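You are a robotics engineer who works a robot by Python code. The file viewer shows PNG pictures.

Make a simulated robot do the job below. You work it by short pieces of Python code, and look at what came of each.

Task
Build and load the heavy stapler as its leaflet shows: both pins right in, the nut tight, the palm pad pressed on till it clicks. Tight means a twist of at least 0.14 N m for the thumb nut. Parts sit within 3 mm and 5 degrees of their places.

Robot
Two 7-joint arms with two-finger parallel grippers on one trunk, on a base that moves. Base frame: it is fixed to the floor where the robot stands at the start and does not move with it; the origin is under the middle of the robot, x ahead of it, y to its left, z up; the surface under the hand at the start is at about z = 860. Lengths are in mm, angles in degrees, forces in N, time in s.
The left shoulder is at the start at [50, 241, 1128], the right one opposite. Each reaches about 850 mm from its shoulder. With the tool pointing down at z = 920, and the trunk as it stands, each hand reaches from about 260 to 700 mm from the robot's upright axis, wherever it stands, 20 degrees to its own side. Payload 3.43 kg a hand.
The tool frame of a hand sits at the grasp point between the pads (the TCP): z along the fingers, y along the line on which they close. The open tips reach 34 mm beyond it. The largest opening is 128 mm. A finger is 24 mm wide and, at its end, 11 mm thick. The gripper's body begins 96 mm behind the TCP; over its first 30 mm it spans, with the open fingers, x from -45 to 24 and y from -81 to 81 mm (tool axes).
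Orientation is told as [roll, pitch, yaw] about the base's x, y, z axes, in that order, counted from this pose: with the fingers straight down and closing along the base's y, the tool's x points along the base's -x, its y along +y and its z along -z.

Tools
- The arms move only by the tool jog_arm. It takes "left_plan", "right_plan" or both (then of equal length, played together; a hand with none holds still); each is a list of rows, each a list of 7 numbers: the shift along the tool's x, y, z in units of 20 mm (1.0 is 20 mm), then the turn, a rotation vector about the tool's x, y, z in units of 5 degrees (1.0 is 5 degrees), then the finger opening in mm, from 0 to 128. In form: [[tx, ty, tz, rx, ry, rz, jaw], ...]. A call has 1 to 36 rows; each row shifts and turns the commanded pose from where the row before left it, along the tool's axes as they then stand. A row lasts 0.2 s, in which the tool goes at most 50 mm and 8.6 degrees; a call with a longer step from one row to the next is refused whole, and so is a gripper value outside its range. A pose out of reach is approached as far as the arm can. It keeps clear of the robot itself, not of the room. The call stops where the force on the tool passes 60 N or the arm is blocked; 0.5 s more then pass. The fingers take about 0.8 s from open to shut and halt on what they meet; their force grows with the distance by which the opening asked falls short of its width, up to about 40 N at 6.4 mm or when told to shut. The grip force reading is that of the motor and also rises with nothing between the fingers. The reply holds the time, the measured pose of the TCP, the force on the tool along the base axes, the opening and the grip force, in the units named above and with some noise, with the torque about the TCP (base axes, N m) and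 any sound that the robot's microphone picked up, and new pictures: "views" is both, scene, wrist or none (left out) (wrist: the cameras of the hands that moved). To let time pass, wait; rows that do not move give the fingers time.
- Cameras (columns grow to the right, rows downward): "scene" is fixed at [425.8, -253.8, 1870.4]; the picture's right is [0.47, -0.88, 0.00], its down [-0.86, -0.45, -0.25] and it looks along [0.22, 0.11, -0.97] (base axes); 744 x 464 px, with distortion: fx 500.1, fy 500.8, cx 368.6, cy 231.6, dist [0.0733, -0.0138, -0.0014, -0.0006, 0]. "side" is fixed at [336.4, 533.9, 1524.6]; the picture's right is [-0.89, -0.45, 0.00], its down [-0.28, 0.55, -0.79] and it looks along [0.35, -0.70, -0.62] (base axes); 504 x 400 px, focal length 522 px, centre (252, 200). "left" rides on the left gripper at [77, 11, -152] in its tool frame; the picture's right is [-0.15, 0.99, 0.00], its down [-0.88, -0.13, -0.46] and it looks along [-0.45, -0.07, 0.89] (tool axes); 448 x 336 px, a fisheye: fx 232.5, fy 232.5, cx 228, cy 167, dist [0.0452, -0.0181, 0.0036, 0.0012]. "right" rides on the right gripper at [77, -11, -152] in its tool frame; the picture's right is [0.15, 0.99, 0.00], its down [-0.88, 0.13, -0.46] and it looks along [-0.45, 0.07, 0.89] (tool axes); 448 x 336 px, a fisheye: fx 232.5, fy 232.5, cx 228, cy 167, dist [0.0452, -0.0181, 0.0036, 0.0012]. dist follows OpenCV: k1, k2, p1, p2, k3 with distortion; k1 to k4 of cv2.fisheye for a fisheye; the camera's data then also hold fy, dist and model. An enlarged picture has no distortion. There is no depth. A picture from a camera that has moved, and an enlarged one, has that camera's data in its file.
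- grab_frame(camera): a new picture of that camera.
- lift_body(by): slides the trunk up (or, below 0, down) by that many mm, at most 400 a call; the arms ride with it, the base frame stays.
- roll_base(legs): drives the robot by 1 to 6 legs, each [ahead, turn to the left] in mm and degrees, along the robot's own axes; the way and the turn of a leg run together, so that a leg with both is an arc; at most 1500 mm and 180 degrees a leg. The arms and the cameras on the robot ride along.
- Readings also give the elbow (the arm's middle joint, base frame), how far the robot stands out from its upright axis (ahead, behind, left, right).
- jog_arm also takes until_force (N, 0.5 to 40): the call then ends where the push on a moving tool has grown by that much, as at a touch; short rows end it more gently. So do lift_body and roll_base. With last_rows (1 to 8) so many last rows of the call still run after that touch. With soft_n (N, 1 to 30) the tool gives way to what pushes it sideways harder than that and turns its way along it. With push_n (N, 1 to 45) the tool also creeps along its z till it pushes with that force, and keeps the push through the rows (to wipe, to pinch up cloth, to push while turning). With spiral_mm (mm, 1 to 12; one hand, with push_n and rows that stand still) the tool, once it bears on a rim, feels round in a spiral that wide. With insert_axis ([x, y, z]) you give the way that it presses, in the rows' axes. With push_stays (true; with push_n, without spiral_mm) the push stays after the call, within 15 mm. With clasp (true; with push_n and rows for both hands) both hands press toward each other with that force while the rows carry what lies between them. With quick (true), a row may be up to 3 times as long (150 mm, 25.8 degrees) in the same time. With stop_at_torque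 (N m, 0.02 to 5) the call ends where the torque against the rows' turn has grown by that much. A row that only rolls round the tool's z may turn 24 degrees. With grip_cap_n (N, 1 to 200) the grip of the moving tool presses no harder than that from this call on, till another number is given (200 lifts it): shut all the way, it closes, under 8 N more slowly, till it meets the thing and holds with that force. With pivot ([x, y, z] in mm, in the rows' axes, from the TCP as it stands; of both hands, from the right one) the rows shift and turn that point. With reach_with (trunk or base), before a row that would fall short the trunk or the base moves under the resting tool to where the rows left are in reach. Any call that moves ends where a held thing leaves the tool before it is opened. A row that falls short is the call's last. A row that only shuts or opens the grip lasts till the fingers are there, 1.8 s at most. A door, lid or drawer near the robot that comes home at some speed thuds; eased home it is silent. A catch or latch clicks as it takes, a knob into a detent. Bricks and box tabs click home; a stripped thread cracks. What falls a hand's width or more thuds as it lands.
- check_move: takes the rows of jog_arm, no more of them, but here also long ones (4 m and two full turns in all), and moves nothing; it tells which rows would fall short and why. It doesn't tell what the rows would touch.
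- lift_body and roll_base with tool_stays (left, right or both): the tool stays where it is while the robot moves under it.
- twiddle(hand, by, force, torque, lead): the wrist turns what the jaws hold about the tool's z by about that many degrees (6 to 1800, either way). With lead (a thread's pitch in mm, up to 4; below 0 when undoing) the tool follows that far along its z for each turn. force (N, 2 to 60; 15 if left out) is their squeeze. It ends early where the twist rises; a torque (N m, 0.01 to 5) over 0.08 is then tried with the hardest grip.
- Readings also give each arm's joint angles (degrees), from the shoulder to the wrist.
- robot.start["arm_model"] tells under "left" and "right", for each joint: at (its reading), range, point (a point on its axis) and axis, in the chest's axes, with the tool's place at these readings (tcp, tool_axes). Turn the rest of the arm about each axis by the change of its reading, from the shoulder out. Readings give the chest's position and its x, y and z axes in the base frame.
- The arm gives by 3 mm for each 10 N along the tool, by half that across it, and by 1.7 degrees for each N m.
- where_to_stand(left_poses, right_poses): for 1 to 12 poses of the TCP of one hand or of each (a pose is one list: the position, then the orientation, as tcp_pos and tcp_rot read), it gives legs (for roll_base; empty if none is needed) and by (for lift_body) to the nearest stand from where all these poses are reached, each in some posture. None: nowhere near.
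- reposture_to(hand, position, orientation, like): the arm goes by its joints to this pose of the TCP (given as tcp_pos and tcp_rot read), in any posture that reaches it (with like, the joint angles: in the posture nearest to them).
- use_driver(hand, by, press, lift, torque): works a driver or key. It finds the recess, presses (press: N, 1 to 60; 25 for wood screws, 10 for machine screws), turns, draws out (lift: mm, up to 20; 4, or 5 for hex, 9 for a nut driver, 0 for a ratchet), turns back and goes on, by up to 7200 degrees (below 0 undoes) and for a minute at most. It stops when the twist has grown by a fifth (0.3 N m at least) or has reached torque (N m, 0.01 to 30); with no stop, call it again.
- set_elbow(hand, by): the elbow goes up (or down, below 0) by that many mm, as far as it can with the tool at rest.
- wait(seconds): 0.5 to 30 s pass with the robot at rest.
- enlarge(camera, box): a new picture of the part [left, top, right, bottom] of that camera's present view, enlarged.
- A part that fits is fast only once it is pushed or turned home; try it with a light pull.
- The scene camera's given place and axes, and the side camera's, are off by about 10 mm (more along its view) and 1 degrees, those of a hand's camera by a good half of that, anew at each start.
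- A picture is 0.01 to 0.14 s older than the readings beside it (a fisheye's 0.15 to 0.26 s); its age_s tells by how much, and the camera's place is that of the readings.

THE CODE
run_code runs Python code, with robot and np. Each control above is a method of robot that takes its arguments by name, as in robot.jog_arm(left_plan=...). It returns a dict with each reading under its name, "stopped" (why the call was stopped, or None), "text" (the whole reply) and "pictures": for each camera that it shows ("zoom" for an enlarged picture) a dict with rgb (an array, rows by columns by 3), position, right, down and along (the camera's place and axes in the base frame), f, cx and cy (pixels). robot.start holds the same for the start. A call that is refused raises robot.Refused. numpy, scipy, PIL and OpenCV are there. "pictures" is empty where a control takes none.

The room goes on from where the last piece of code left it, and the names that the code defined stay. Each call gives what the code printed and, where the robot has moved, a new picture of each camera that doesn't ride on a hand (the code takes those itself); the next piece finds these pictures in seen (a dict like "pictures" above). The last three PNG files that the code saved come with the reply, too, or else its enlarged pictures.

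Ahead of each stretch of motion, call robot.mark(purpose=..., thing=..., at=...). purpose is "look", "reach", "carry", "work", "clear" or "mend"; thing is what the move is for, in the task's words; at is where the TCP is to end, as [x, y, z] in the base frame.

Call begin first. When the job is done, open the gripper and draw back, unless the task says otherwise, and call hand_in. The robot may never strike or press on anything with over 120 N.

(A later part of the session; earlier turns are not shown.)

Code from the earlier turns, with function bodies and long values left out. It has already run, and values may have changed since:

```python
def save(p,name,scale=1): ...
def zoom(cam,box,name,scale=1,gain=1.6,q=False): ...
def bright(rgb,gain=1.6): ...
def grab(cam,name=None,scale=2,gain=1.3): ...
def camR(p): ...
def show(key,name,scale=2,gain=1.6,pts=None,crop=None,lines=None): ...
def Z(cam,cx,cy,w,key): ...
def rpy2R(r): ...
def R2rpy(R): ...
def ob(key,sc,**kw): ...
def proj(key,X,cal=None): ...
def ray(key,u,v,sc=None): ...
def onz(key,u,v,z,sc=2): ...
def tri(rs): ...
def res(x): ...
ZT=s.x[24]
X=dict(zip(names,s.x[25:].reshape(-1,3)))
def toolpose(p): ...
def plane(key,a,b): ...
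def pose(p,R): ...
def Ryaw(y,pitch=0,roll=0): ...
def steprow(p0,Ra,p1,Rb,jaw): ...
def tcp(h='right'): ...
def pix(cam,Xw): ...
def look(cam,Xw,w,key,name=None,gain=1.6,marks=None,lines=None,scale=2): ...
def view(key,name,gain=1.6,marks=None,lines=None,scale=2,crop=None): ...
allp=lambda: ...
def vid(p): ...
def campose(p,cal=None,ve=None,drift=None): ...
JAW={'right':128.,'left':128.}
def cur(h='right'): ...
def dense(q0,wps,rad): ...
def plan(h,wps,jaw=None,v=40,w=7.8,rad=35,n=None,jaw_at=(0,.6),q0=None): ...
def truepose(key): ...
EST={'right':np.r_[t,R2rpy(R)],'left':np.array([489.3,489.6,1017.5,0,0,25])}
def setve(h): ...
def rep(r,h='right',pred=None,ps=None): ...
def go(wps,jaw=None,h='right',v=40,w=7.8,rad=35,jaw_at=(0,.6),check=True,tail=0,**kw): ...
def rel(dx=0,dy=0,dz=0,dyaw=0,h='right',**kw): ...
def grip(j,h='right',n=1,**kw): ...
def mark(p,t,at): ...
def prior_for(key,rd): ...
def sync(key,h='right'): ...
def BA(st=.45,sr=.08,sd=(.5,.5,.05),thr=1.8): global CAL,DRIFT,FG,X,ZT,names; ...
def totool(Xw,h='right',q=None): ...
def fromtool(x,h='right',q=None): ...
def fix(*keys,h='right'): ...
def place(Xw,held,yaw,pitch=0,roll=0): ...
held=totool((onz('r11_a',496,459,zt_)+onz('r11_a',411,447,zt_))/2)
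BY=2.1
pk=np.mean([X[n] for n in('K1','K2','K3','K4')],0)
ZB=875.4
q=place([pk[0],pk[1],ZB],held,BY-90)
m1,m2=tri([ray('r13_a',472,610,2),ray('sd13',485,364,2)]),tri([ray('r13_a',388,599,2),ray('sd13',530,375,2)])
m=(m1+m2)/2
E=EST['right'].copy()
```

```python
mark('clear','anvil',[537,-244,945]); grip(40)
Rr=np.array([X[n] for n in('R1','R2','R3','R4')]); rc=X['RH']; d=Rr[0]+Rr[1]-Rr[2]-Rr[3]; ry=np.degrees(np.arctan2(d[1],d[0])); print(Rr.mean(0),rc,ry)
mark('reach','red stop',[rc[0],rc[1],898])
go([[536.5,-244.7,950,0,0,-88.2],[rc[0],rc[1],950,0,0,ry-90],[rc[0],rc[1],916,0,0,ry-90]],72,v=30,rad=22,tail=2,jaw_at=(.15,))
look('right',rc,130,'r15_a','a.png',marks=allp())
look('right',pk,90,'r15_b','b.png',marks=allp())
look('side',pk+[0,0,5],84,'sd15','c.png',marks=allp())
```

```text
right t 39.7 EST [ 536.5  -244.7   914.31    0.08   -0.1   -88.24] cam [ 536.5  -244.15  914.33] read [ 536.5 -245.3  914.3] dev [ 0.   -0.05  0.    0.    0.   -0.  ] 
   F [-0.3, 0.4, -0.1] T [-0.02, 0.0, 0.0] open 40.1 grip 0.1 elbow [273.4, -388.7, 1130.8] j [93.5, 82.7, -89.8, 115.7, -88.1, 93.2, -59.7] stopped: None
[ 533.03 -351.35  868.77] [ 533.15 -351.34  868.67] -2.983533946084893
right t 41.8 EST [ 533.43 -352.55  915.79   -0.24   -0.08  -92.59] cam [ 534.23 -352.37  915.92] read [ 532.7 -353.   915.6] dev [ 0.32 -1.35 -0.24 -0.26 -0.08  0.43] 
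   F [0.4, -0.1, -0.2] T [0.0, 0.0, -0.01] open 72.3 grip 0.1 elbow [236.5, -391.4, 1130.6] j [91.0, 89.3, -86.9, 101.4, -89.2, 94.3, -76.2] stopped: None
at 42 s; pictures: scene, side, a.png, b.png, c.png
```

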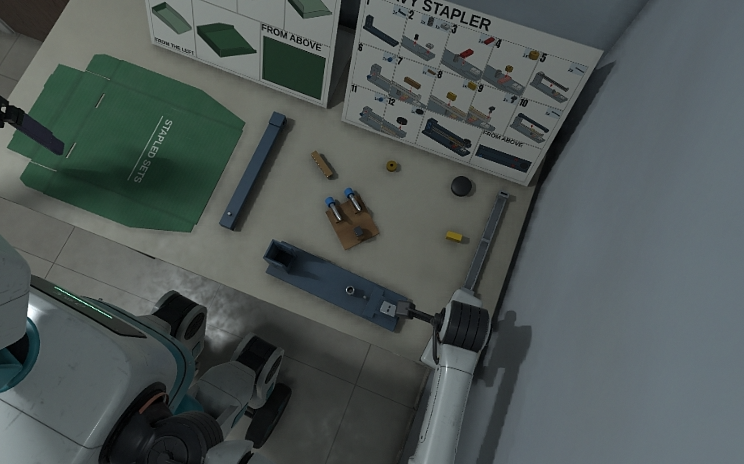

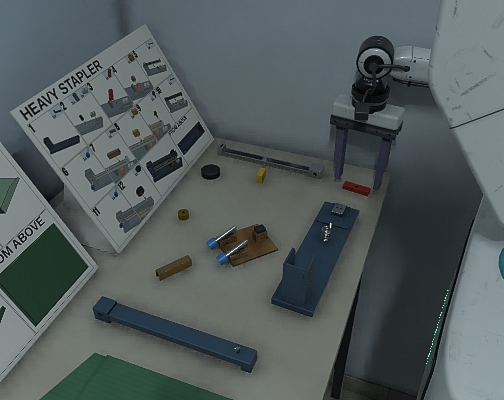

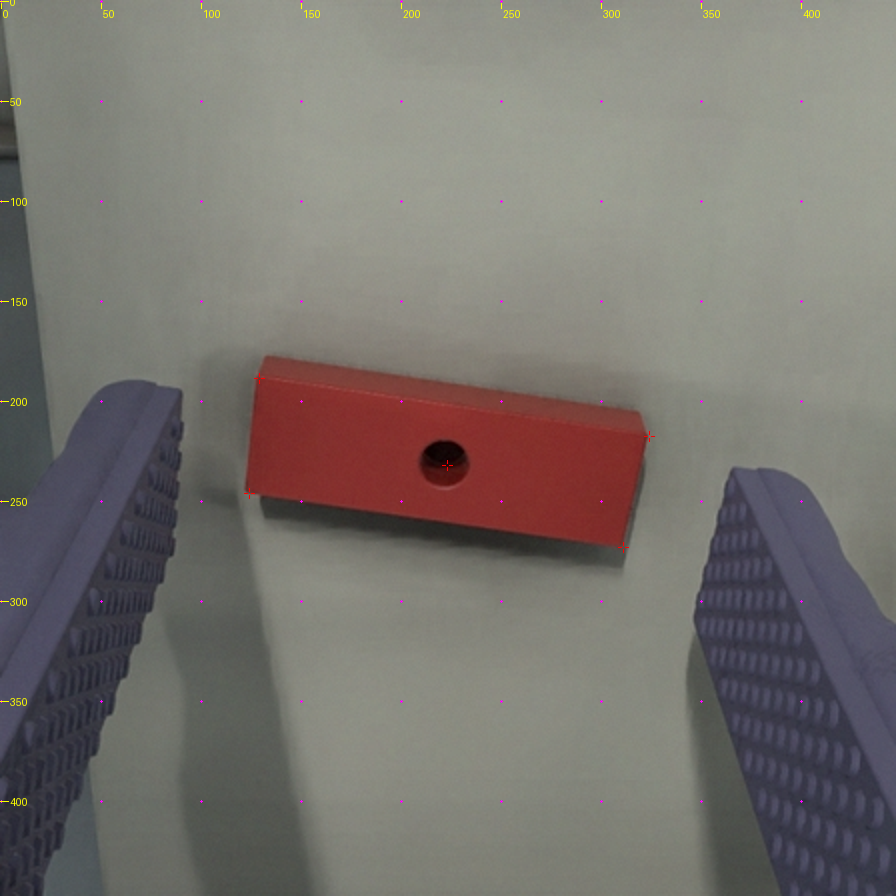

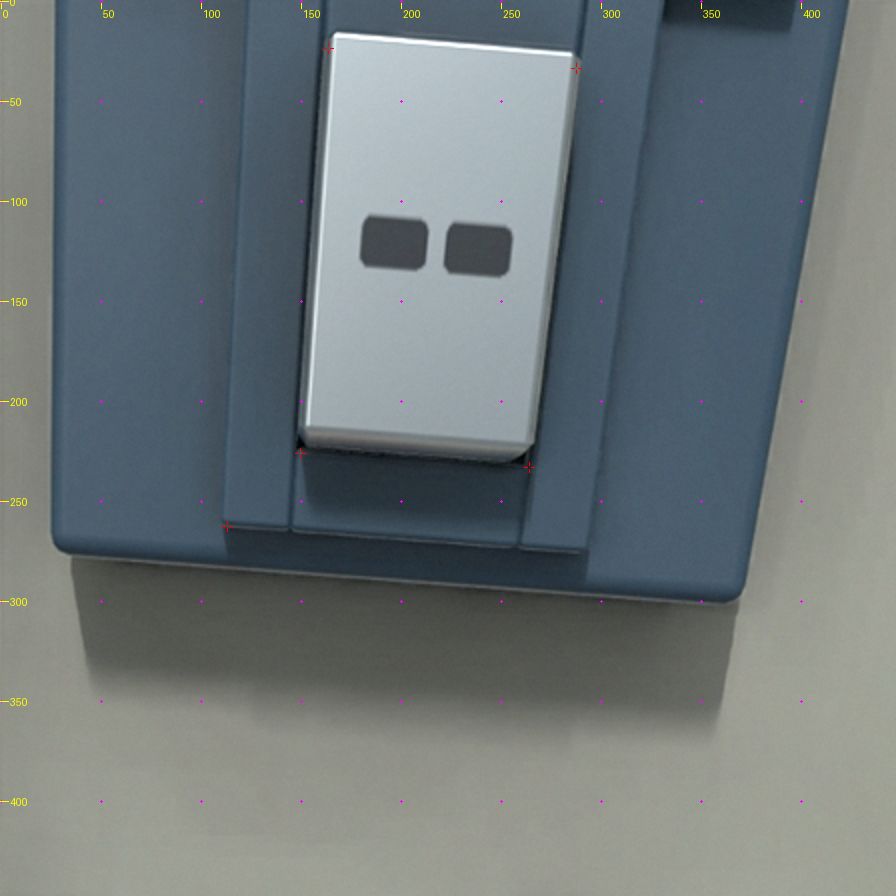

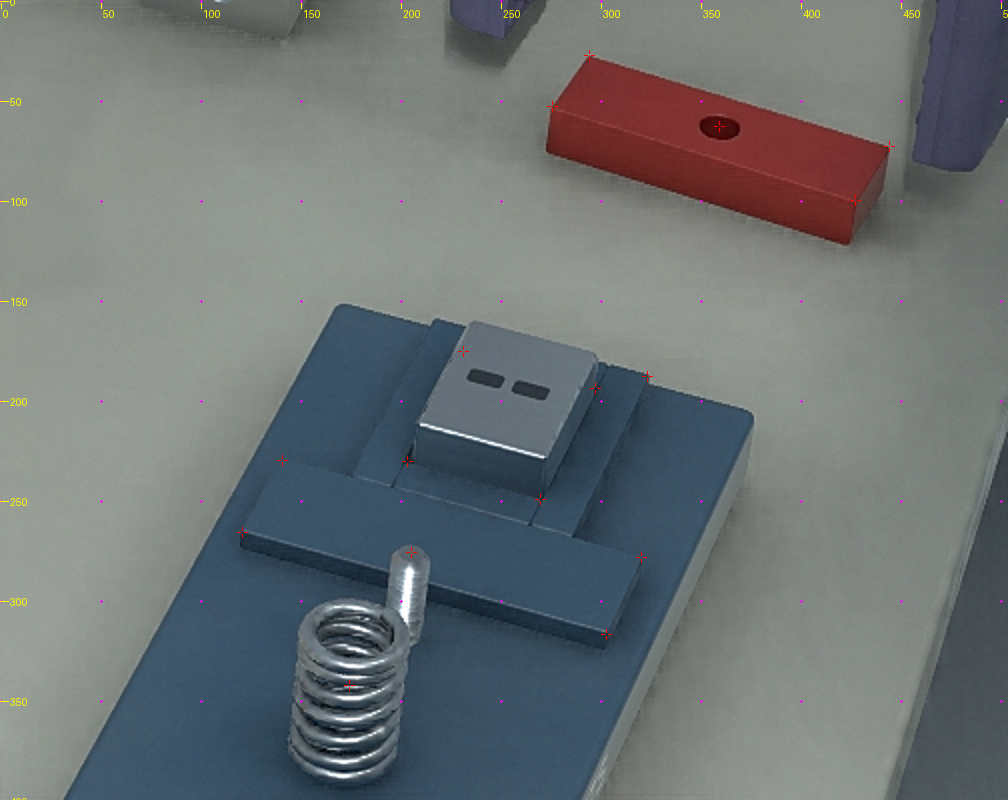

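```python
ob('r15_a',2,RH=(444,464),R4=(256,378),R1=(647,436),R2=(622,546),R3=(246,492)); ob('r15_b',2,F1=(224,525),K3=(298,451),K2=(527,465),MM1=(478,249),MM2=(394,242)); ob('sd15',2,MM1=(485,379),MM2=(531,390)); fix('r15_a','r15_b')
print('anvil',tri([ray('r15_b',478,249,2),ray('sd15',485,379,2)]),tri([ray('r15_b',394,242,2),ray('sd15',531,390,2)]))
go([rc[0],rc[1],ZT+38.6,0,0,ry-90],v=12)
grip(48,n=2,grip_cap_n=20)
look('right',rc,110,'r16_a','a.png',marks=allp())
look('side',rc,84,'sd16','b.png',marks=allp())
```

```text
fix [ 0.38 -0.13 -0.04 -0.01 -0.01  0.02] res 0.641948320037784
EST [ 533.81 -352.68  915.75   -0.23   -0.08  -92.57]
anvil [ 541.   -244.31  887.05] [ 533.43 -244.6   887.29]
right t 42.8 EST [ 533.   -351.31  897.34    0.12    0.08  -93.04] cam [ 533.73 -350.98  896.61] read [ 531.9 -351.6  897.1] dev [-0.33  0.05 -0.89  0.21  0.15 -0.1 ] 
   F [-0.6, 0.5, 0.8] T [0.02, -0.01, 0.0] open 72.3 grip 0.0 elbow [233.1, -390.8, 1127.6] j [88.9, 89.8, -88.1, 102.0, -89.7, 90.6, -75.7] stopped: None
right t 44.4 EST [ 532.83 -351.36  897.16    0.17    0.09  -93.07] cam [ 533.52 -351.11  896.73] read [ 531.8 -351.7  897.2] dev [-0.34 -0.09 -0.38  0.09  0.01 -0.05] 
   F [0.3, -0.8, 0.2] T [-0.01, 0.01, -0.04] open 55.6 grip 19.9 elbow [233.1, -390.8, 1127.6] j [88.9, 89.8, -88.1, 102.1, -89.7, 90.6, -75.7] stopped: None
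at 44 s; pictures: scene, side, a.png, b.png
```

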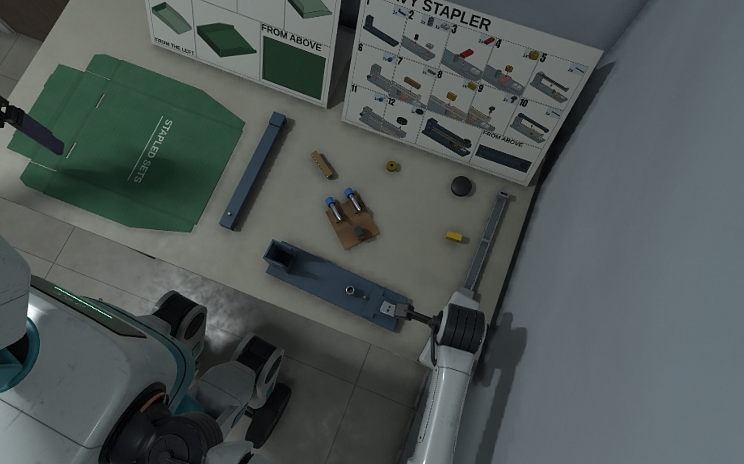

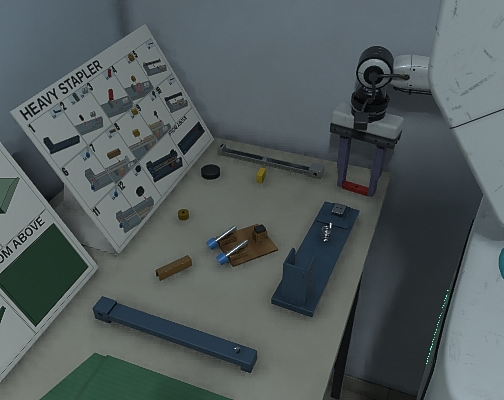

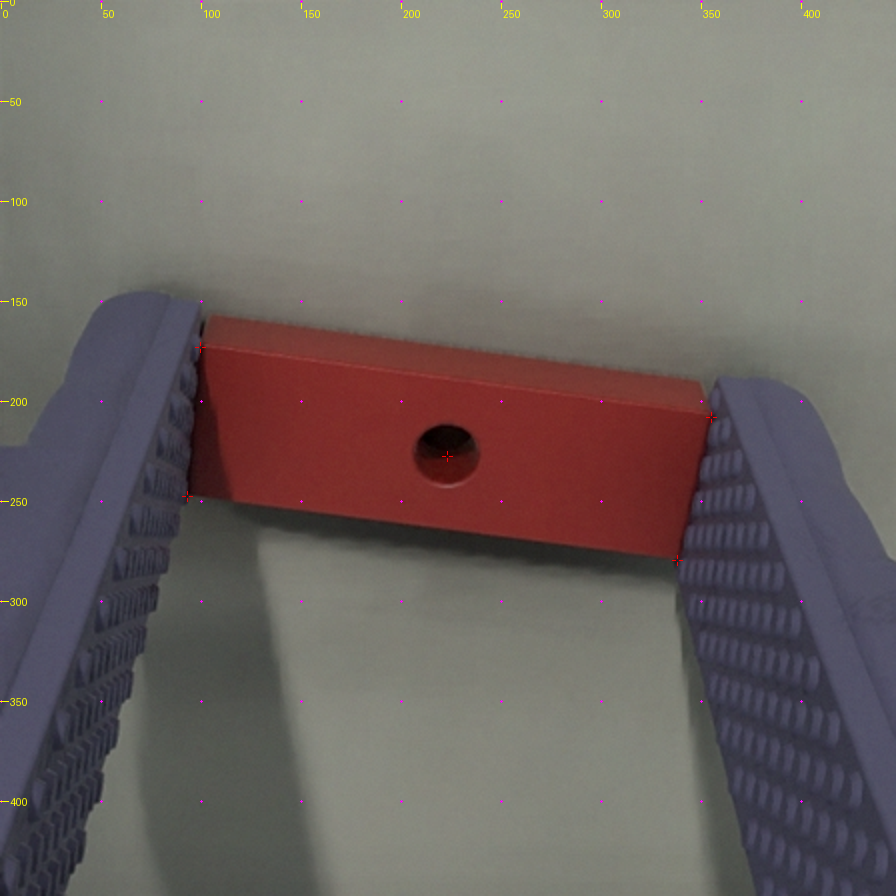

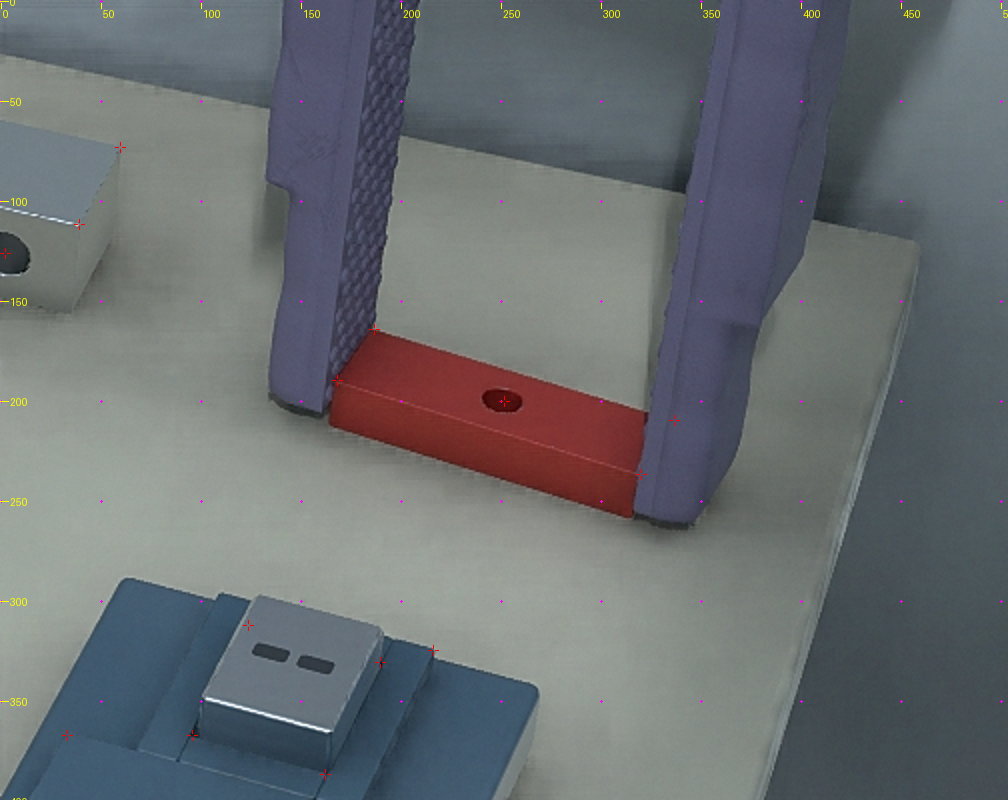

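```python
X['MM1']=tri([ray('r15_b',478,249,2),ray('sd15',485,379,2)]); X['MM2']=tri([ray('r15_b',394,242,2),ray('sd15',531,390,2)])
held=totool(onz('r16_a',447,456,rc[2])); held[2]=EST['right'][2]-ZT; print(held)
sd_=X['stud']; q=place([sd_[0],sd_[1],ZB],held,BY-90); print(q)
mark('carry','red stop',q); E=EST['right']
go([[E[0],E[1],958,0,0,E[5]],np.r_[q[:2],958,q[3:]],q+[0,0,22,0,0,0]],v=35,rad=30,tail=2)
look('right',sd_+[0,-10,0],130,'r17_a','a.png',marks=allp())
look('side',sd_+[0,-10,0],84,'sd17','b.png',marks=allp())
```

```text
[ 0.09  0.16 38.02]
[ 535.46 -192.66  913.42    0.      0.    -87.9 ]
right t 46.7 EST [ 535.17 -192.28  936.29    0.12   -0.03  -88.17] cam [ 535.87 -190.98  937.19] read [ 534.4 -193.5  935.6] dev [-0.32  0.42  0.98  0.13 -0.03 -0.3 ] 
   F [-0.6, -0.1, 0.7] T [0.01, 0.01, 0.01] open 55.6 grip 19.9 elbow [303.3, -380.5, 1138.4] j [95.4, 77.0, -87.5, 120.2, -85.1, 96.0, -49.2] stopped: None
at 47 s; pictures: scene, side, a.png, b.png
```

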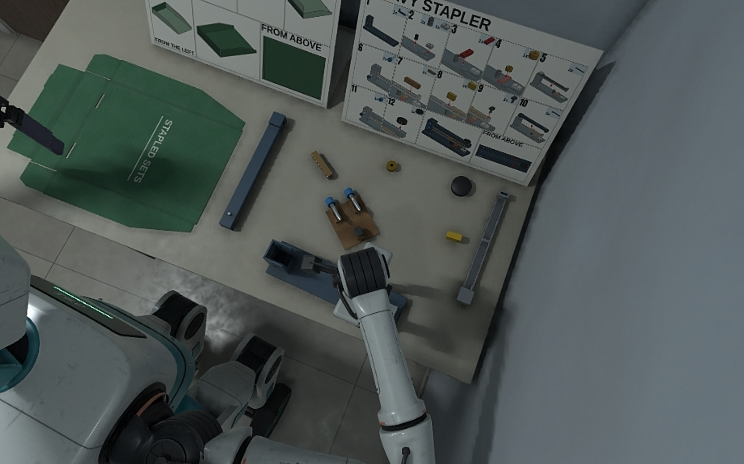

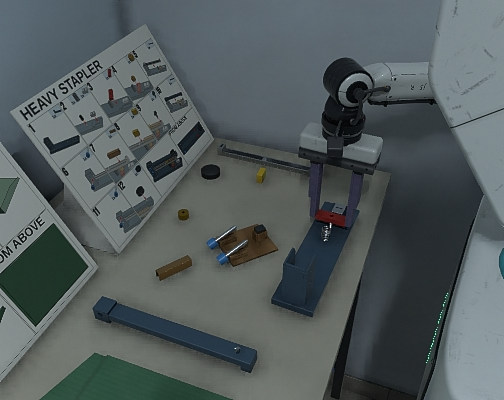

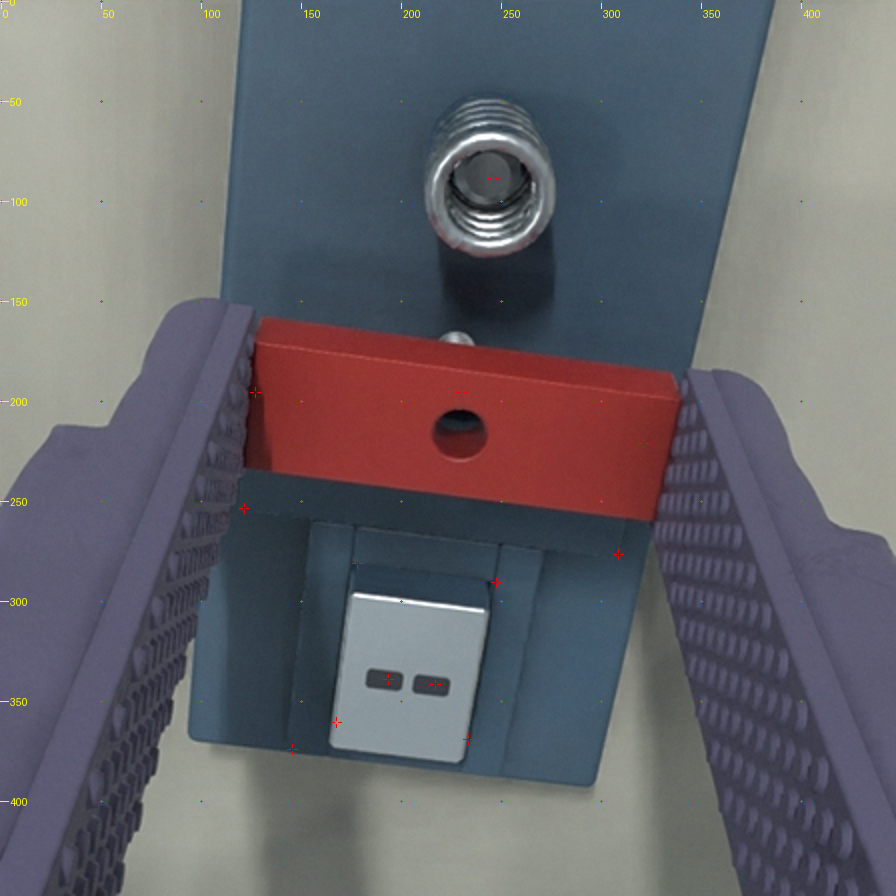

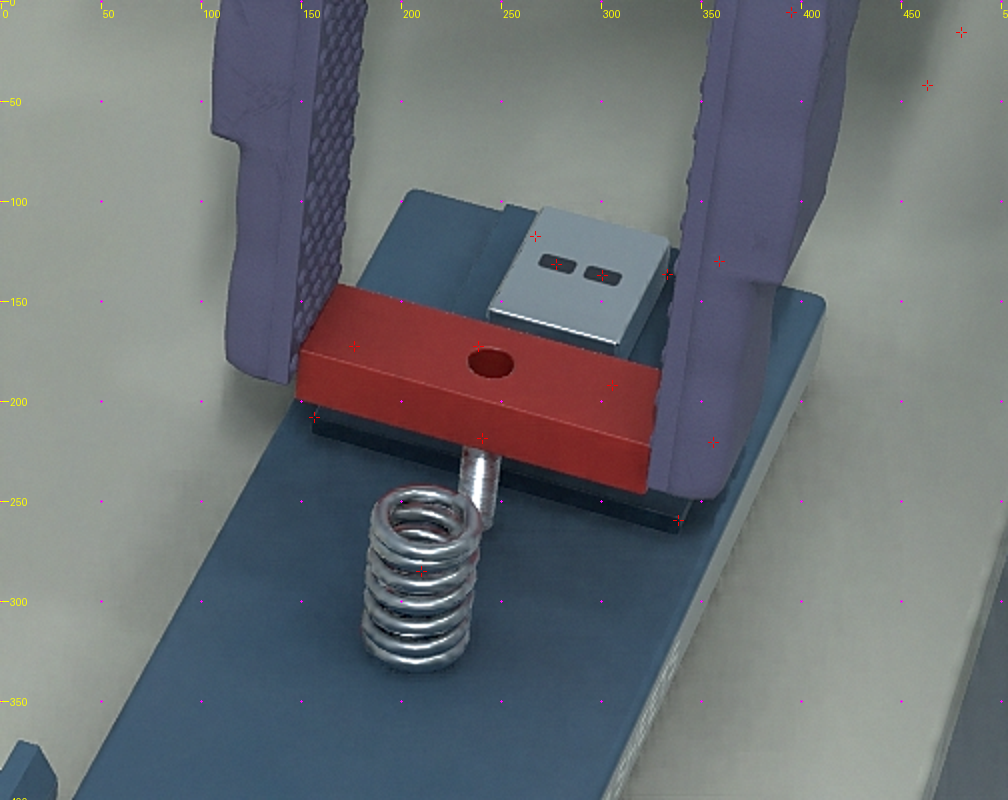

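```python
ob('r17_a',2,post=(490,178),MM1=(431,685),MM2=(384,680)); fix('r17_a')
m=tri([ray('r17_a',460,435,2),ray('sd17',490,363,2)]); print(m,totool(m),sd_)
a,b=onz('r17_a',256,342,m[2]),onz('r17_a',680,399,m[2]); yw=np.degrees(np.arctan2(*(b-a)[1::-1])); print(yw)
E=EST['right'].copy(); d=sd_-m; dy=float(np.clip(BY-yw,-1,1))
r=go([E+[d[0],d[1],-4,0,0,dy],np.r_[E[0]+d[0],E[1]+d[1]+.15,q[2]-2,0,0,E[5]+dy]],v=4,rad=2,until_force=6)
look('right',sd_+[0,-10,0],110,'r18_a','a.png',marks=allp())
look('side',sd_+[0,-10,0],84,'sd18','b.png',marks=allp())
```

```text
fix [ 0.56  0.09 -0.12  0.01 -0.01  0.03] res 0.5162363751011014
EST [ 535.73 -192.19  936.18    0.13   -0.02  -88.14]
[ 535.85 -192.18  907.41] [ 0.01  0.06 28.76] [ 535.61 -192.56  892.  ]
2.0949441685276478
right t 48.6 EST [ 535.28 -192.17  914.13    0.05   -0.11  -88.18] cam [ 536.06 -192.63  913.96] read [ 534.5 -191.7  914.3] dev None 
   F [0.1, 0.2, 5.6] T [-0.06, 0.16, 0.03] open 55.6 grip 19.6 elbow [300.8, -376.3, 1137.2] j [92.6, 77.1, -88.8, 120.5, -87.7, 93.0, -49.2] stopped: None
at 49 s; pictures: scene, side, a.png, b.png
```

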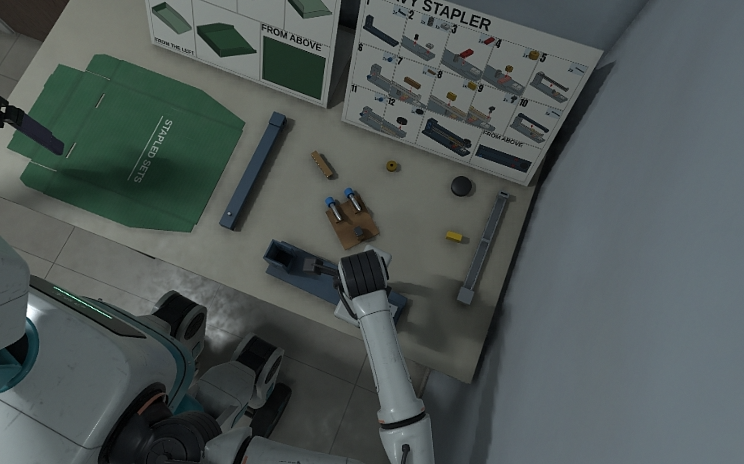

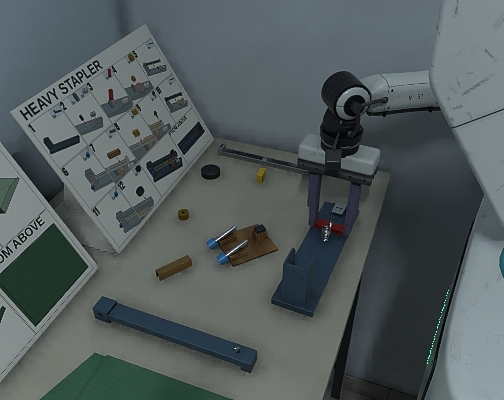

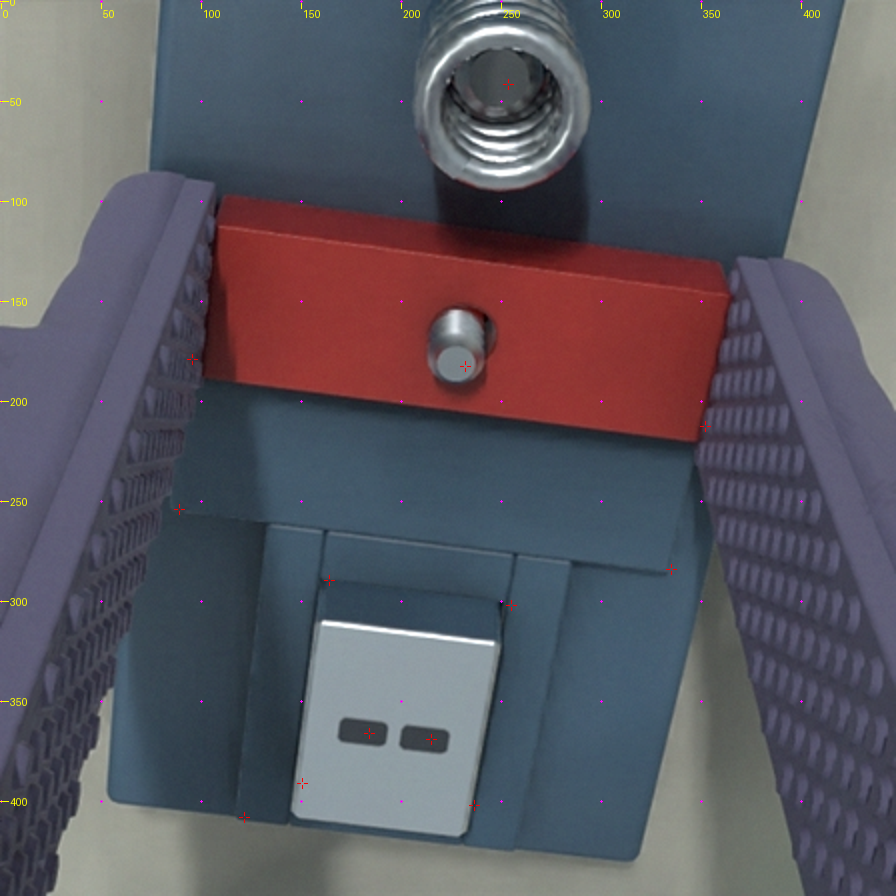

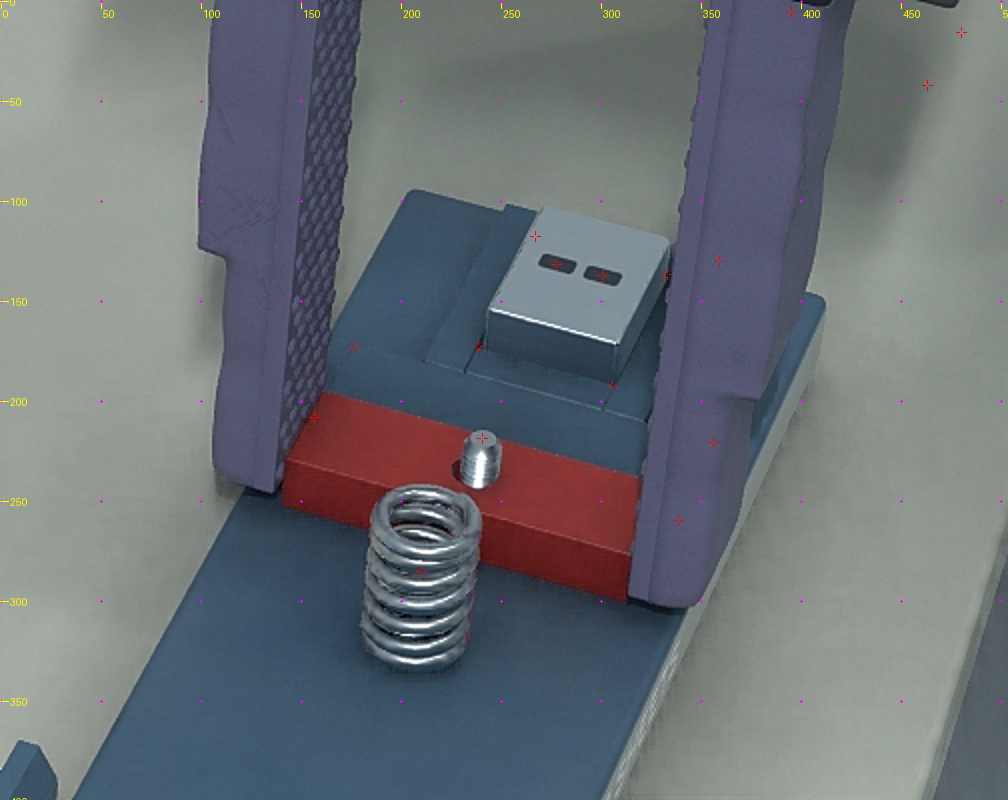

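```python
nu=X['nut']; V=np.array([onz('sc_nut',u,v,nu[2]) for u,v in [(1187,368),(1218,378),(1239,400),(1244,432),(1234,460),(1209,479),(1178,483),(1146,473),(1126,449),(1121,418),(1132,391),(1156,372)]])
c=V.mean(0); ang=np.arctan2(V[:,1]-c[1],V[:,0]-c[0]); va=np.degrees(np.angle(np.exp(12j*ang).mean())/12); print(c,nu,np.linalg.norm(V-c,axis=1),va)
ny=va+15-30*np.ceil((va+15+5)/30); print(ny)
mark('clear','red stop',[536,-192,960]); grip(68)
mark('reach','thumb nut',[nu[0],nu[1],896]); E=EST['right']
go([[E[0],E[1],975,0,0,E[5]],[nu[0]-10,nu[1]-3,970,0,0,ny],[nu[0],nu[1],918,0,0,ny]],36,rad=40,tail=2,jaw_at=(.35,))
look('right',nu,100,'r19_a','a.png',marks=allp())
look('side',sd_+[0,-10,0],84,'sd19','b.png',marks=allp())
```

```text
[ 812.69 -116.54  871.07] [ 812.72 -116.43  871.07] [10.89 11.   11.13 10.93 11.17 11.14 10.96 11.15 10.99 10.94 10.99 11.09] -9.006834543087468
-24.006834543087468
right t 49.8 EST [ 535.24 -191.88  913.75    0.09   -0.04  -88.21] cam [ 535.92 -191.59  912.7 ] read [ 534.5 -191.8  914.3] dev [-0.07  0.47 -0.63  0.06  0.12 -0.06] 
   F [0.3, -1.1, 0.2] T [0.01, 0.04, -0.01] open 67.7 grip 0.1 elbow [300.8, -376.3, 1137.2] j [92.6, 77.2, -88.7, 120.6, -87.6, 92.9, -49.2] stopped: None
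right t 52.9 EST [ 812.28 -116.44  914.63    0.16    0.37  -23.88] cam [ 812.55 -116.37  914.48] read [ 811.9 -116.5  914. ] dev [-0.5  -0.   -3.76  0.18  0.4   0.14] 
   F [-0.4, -0.1, 0.1] T [0.0, -0.01, -0.05] open 37.6 grip 0.0 elbow [515.5, -161.7, 1137.3] j [91.5, 17.7, -87.8, 30.7, -91.1, 92.8, -144.0] stopped: None
at 53 s; pictures: scene, side, a.png, b.png
```

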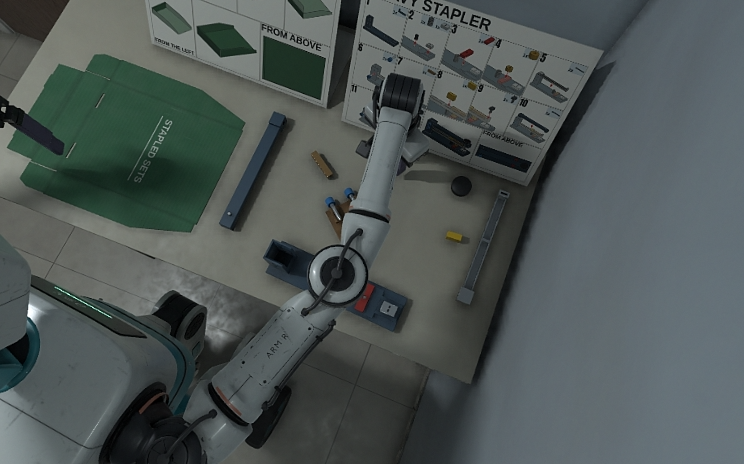

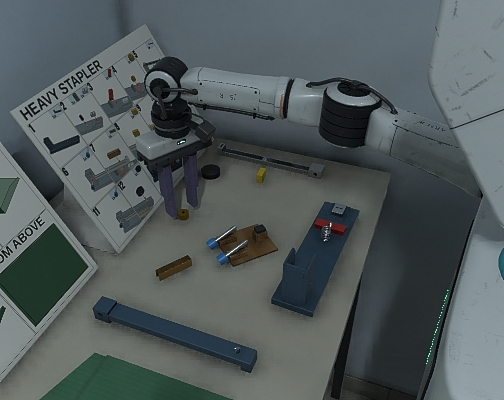

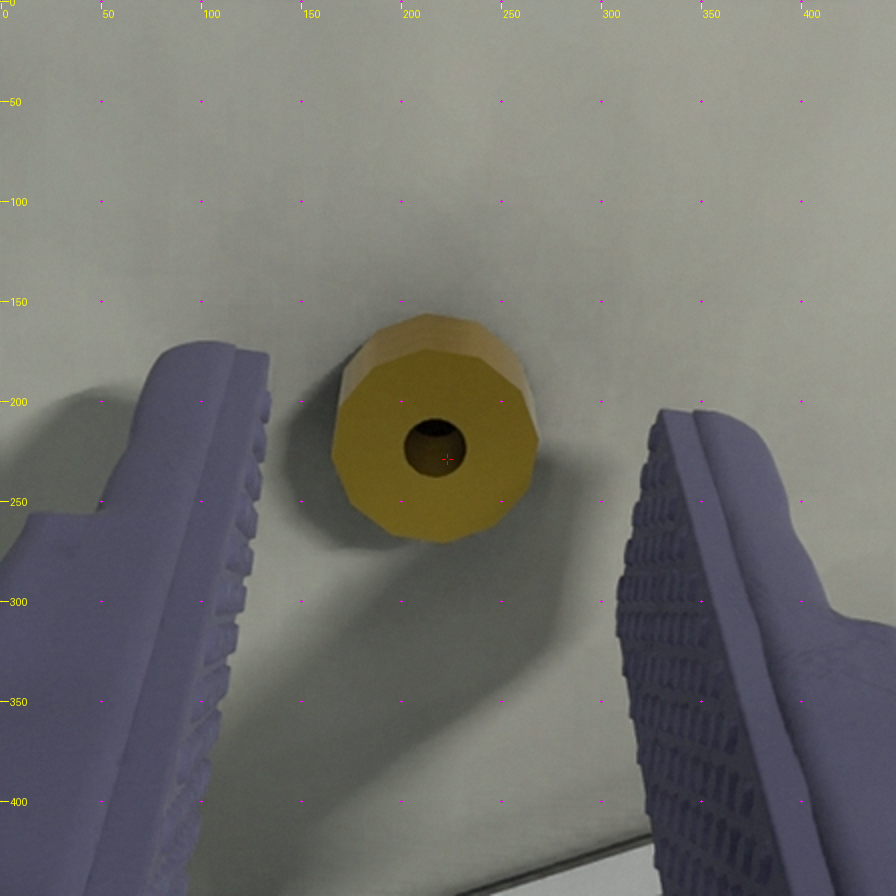

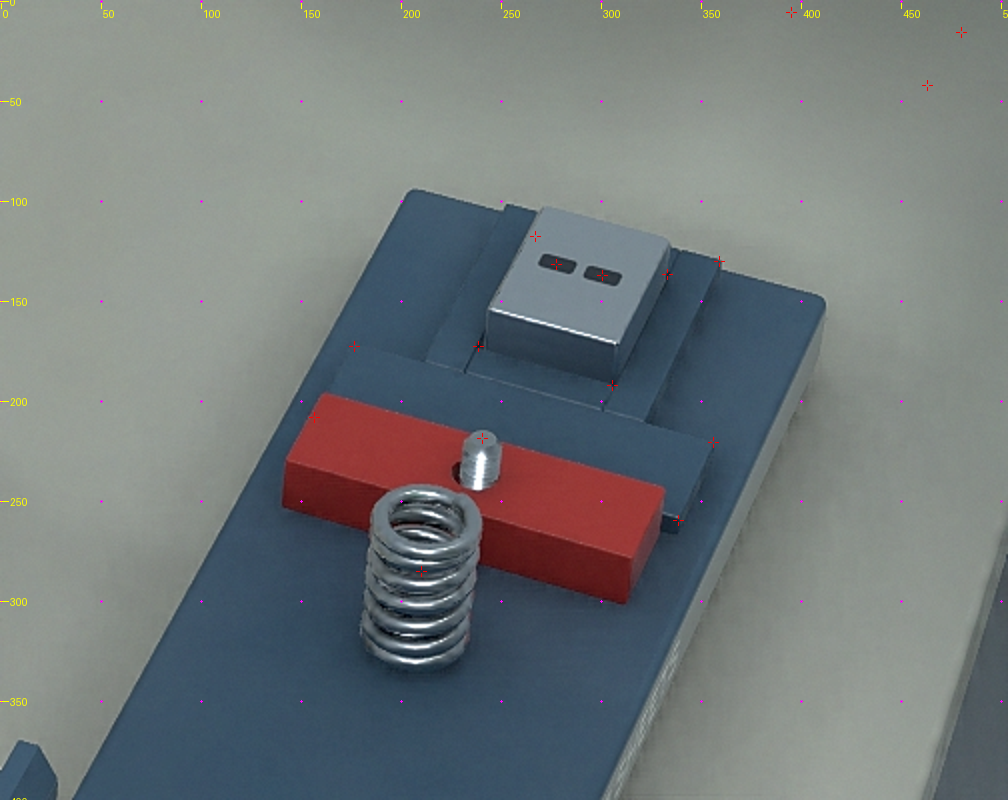

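```python
ob('r19_a',2,nut=(435,447)); BA(); sync('r19_a'); nu=X['nut']
V=np.array([onz('r19_a',u,v,nu[2]) for u,v in [(428,349),(483,358),(523,391),(539,440),(529,489),(494,527),(443,543),(391,535),(351,501),(332,452),(339,403),(375,364)]])
c=V.mean(0); ang=np.arctan2(V[:,1]-c[1],V[:,0]-c[0]); va=np.degrees(np.angle(np.exp(12j*ang).mean())/12); print(c,nu,np.linalg.norm(V-c,axis=1).mean(),va)
ny=va+15-30*np.ceil((va+15+5)/30); print(ny, X['stud'],X['TB'])
go([c[0],c[1],ZT+37.5,0,0,ny],v=10,tail=1)
look('right',nu,90,'r20_a','a.png',marks=[nu,fromtool([0,0,EST['right'][2]-nu[2]])])
```

```text
{'scene': array([5.12, 0.24, 9.36, 0.44, 0.13, 1.04]), 'side': array([-0.15, -1.58,  3.78, -0.18,  0.14,  0.35]), 'left': array([-0.79, -0.59, -0.8 ,  0.26,  0.08,  0.05]), 'right': array([-0.45, -0.91, -2.49, -0.48, -0.27, -0.1 ])} [859.32  11.75   0.59  33.76] drift [-0.06 -0.17  0.01] rms 0.4068861397051555 cost 120.93212640011558
   l0_fa [ 0.11  0.44  0.12  0.   -0.02  0.05] [-0.23 -0.1   0.23]
   l1_a [-0.32 -0.07  0.14 -0.01  0.1  -0.06] [ 0.56  0.11 -1.05]
   r5_a [-0.34 -0.92  0.45 -0.01  0.02 -0.11] [-0.13 -0.13 -0.58]
   r0_fa [-0.32  0.31 -0.32  0.06 -0.04  0.01] [ 0.25  0.25 -0.05]
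   r2_a [ 0.22 -1.42  0.91 -0.07  0.15  0.  ] [ 0.39 -0.28 -0.7 ]
   r3_a [ 0.22 -0.11  0.   -0.   -0.   -0.  ] [-0.2   0.06  0.3 ]
   r8_a [ 0.09  0.4  -0.03  0.   -0.01  0.01] [ 0.49 -0.48  0.08]
   r17_a [ 0.31  0.12 -0.18  0.01 -0.01  0.03] [-0.73 -1.26 -0.8 ]
   r13_a [-0.37 -0.44 -0.46 -0.01  0.01  0.02] [-0.3  -0.55 -0.39]
   r12_a [-0.15 -0.19  0.31 -0.    0.01 -0.01] [-0.4  -0.8  -0.68]
   r15_a [-0.03  0.31  0.04  0.   -0.01  0.01] [-0.77 -0.32 -0.16]
   r10_a [-0.19 -0.16 -0.09 -0.01  0.01  0.  ] [ 0.36 -1.12 -0.76]
   r1_a [-0.11 -1.95 -0.35  0.03  0.03 -0.09] [-0.64  0.04 -0.1 ]
   r19_a [ 1.07  0.58  0.22  0.01 -0.02 -0.  ] [-0.32 -0.06 -0.24]
   ('r2_a', 'r2_a', 1) [1.9  0.39]
   ('r3_a', 'r3_a', 1) [-2.03 -0.39]
EST [ 813.3  -115.86  914.46    0.19    0.39  -23.87]
[ 811.99 -116.65  871.18] [ 812.01 -116.66  871.18] 11.067281842474904 -11.430464907589343
-26.430464907589343 [ 535.21 -192.36  892.24] [508.33   3.39 875.67]
right t 54.1 EST [ 812.08 -116.81  896.63   -0.07   -0.01  -26.29] cam [ 812.69 -116.93  896.29] read [ 811.7 -117.1  896.5] dev [ 0.21 -0.37 -0.43 -0.12 -0.01  0.25] 
   F [-0.2, 0.7, 0.0] T [0.01, 0.03, -0.01] open 37.6 grip 0.1 elbow [514.5, -166.6, 1127.2] j [89.9, 18.9, -88.2, 33.4, -91.7, 91.0, -140.2] stopped: None
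at 54 s; pictures: scene, side, a.png
```

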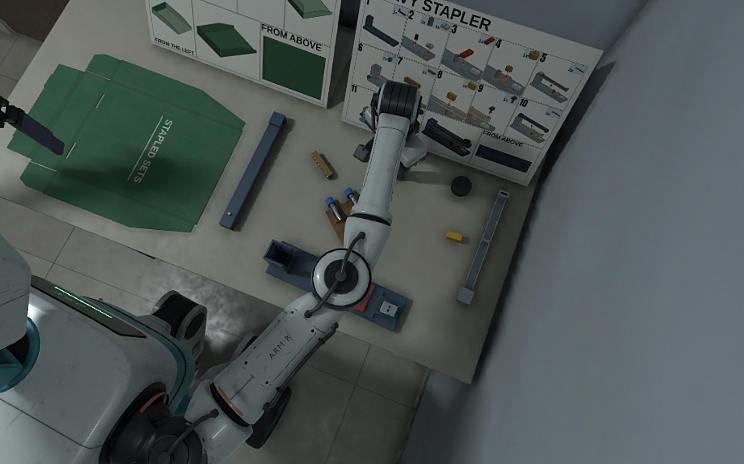

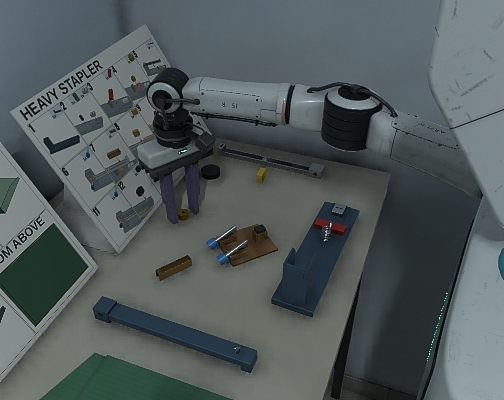

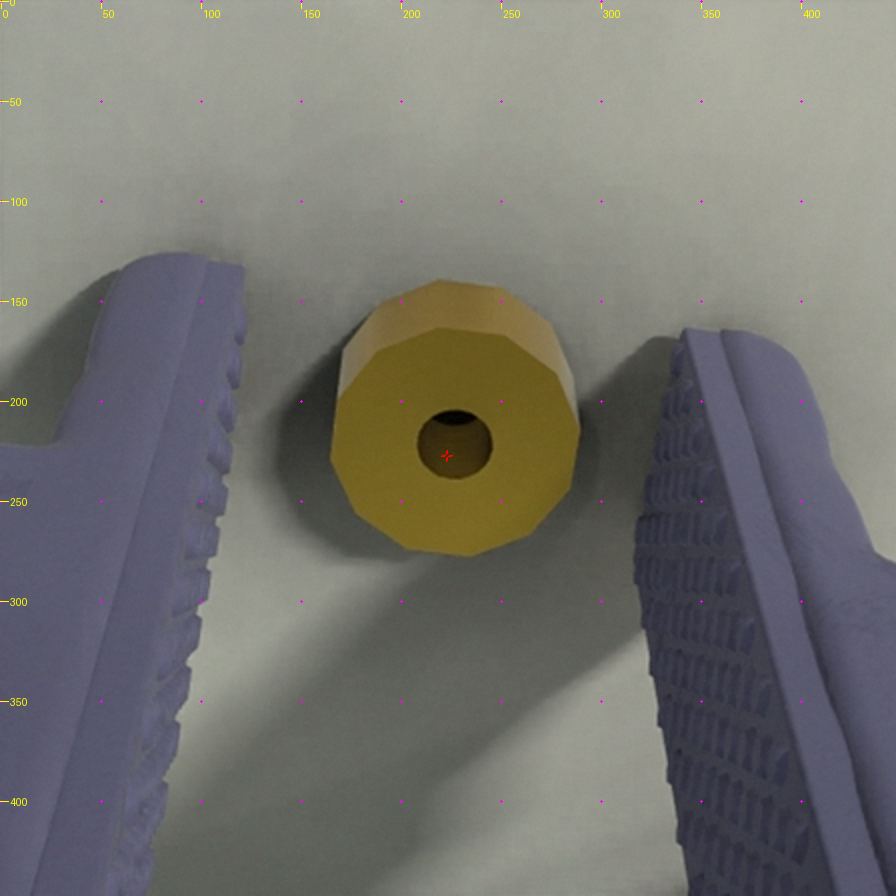

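```python
o=totool(onz('r20_a',455,444,nu[2])); print(o)
r=robot.jog_arm(right_plan=[[o[0]/20*.9,o[1]/20,0,0,0,0,30],[0]*6+[14],[0]*6+[14]],grip_cap_n=20); JAW['right']=14; rep(r,'right',np.r_[fromtool([o[0]*.9,o[1],0]),EST['right'][3:]],.4)
look('right',nu,90,'r21_a','a.png',marks=[fromtool([0,0,EST['right'][2]-nu[2]])])
look('side',nu,84,'sd21','b.png',marks=[nu])
```

```text
[ 1.29  0.58 25.45]
right t 56.1 EST [ 811.54 -115.96  896.78   -0.16   -0.01  -26.27] cam [ 811.75 -115.27  897.56] read [ 811.7 -116.9  896.2] dev [ 0.43 -0.3   0.25 -0.14  0.    0.02] 
   F [0.2, 0.2, 0.2] T [0.01, -0.02, 0.04] open 21.2 grip 18.7 elbow [515.0, -167.0, 1129.0] j [89.8, 19.1, -88.2, 33.9, -91.7, 91.0, -139.9] stopped: None
at 56 s; pictures: scene, side, a.png, b.png
```

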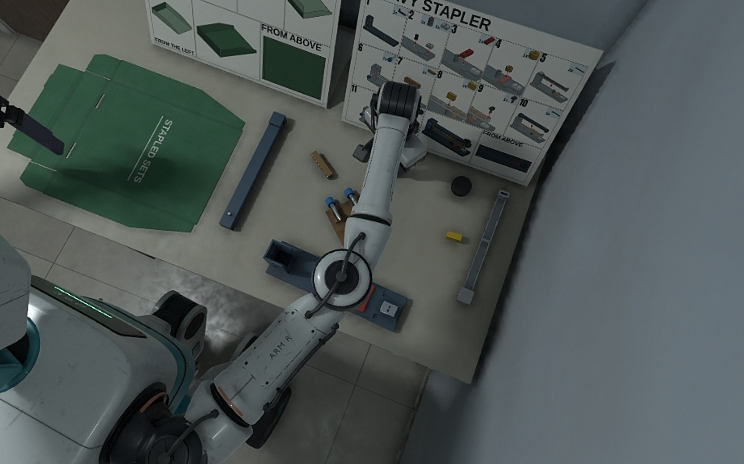

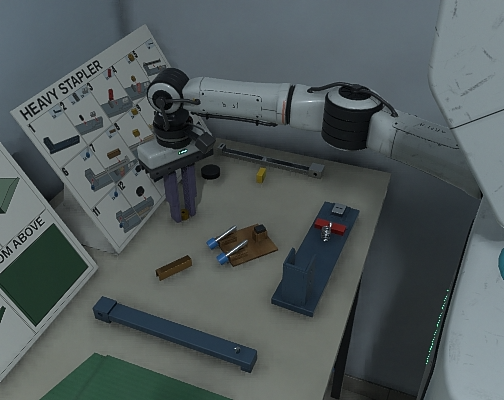

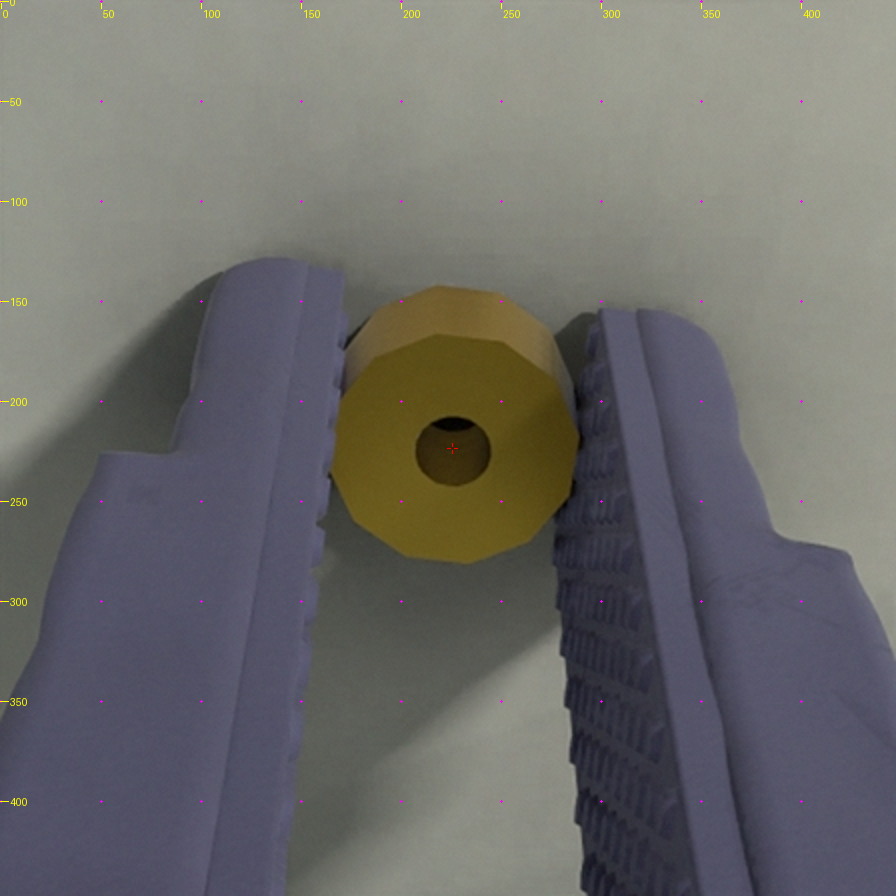

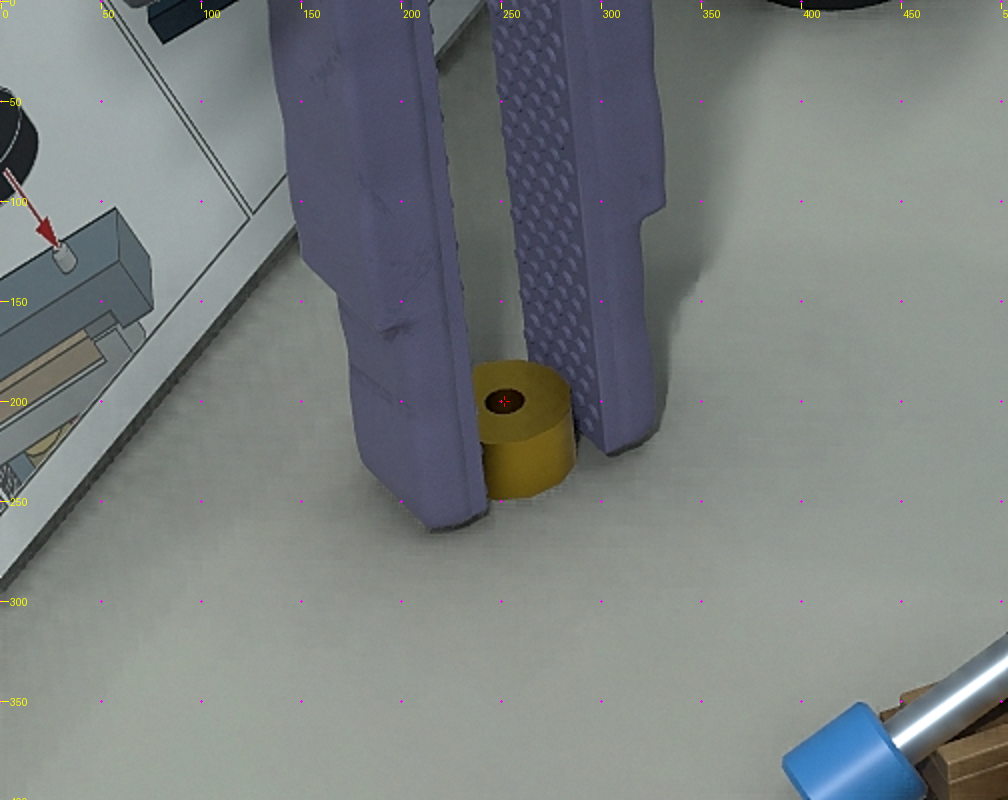

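```python
held=totool(onz('r21_a',453,451,nu[2])); held[2]=EST['right'][2]-ZT; print(held)
sd_=X['stud']; ZB=X['TB'][2]; q=place(sd_,held,BY-90+40); print(q)
mark('carry','thumb nut',q); E=EST['right']
go([[E[0]-3,E[1],972,0,0,E[5]],np.r_[q[:2],972,q[3:]],q+[0,0,7,0,0,0]],rad=40,tail=2)
look('right',sd_+[0,-5,0],130,'r22_a','a.png',marks=allp())
look('side',sd_+[0,-10,0],84,'sd22','b.png',marks=allp())
```

```text
[-0.28  0.05 37.45]
[ 534.98 -192.19  929.69    0.      0.    -47.9 ]
right t 58.9 EST [ 533.2  -192.38  936.75   -0.09   -0.01  -47.95] cam [ 532.98 -192.01  936.92] read [ 533.  -192.8  936.6] dev [-1.99 -0.21  0.07 -0.09 -0.01 -0.05] 
   F [0.8, 0.1, 0.0] T [0.0, 0.0, -0.02] open 20.9 grip 19.2 elbow [299.1, -380.1, 1134.3] j [93.5, 77.1, -84.9, 120.5, -85.0, 97.0, -89.2] stopped: None
at 59 s; pictures: scene, side, a.png, b.png
```

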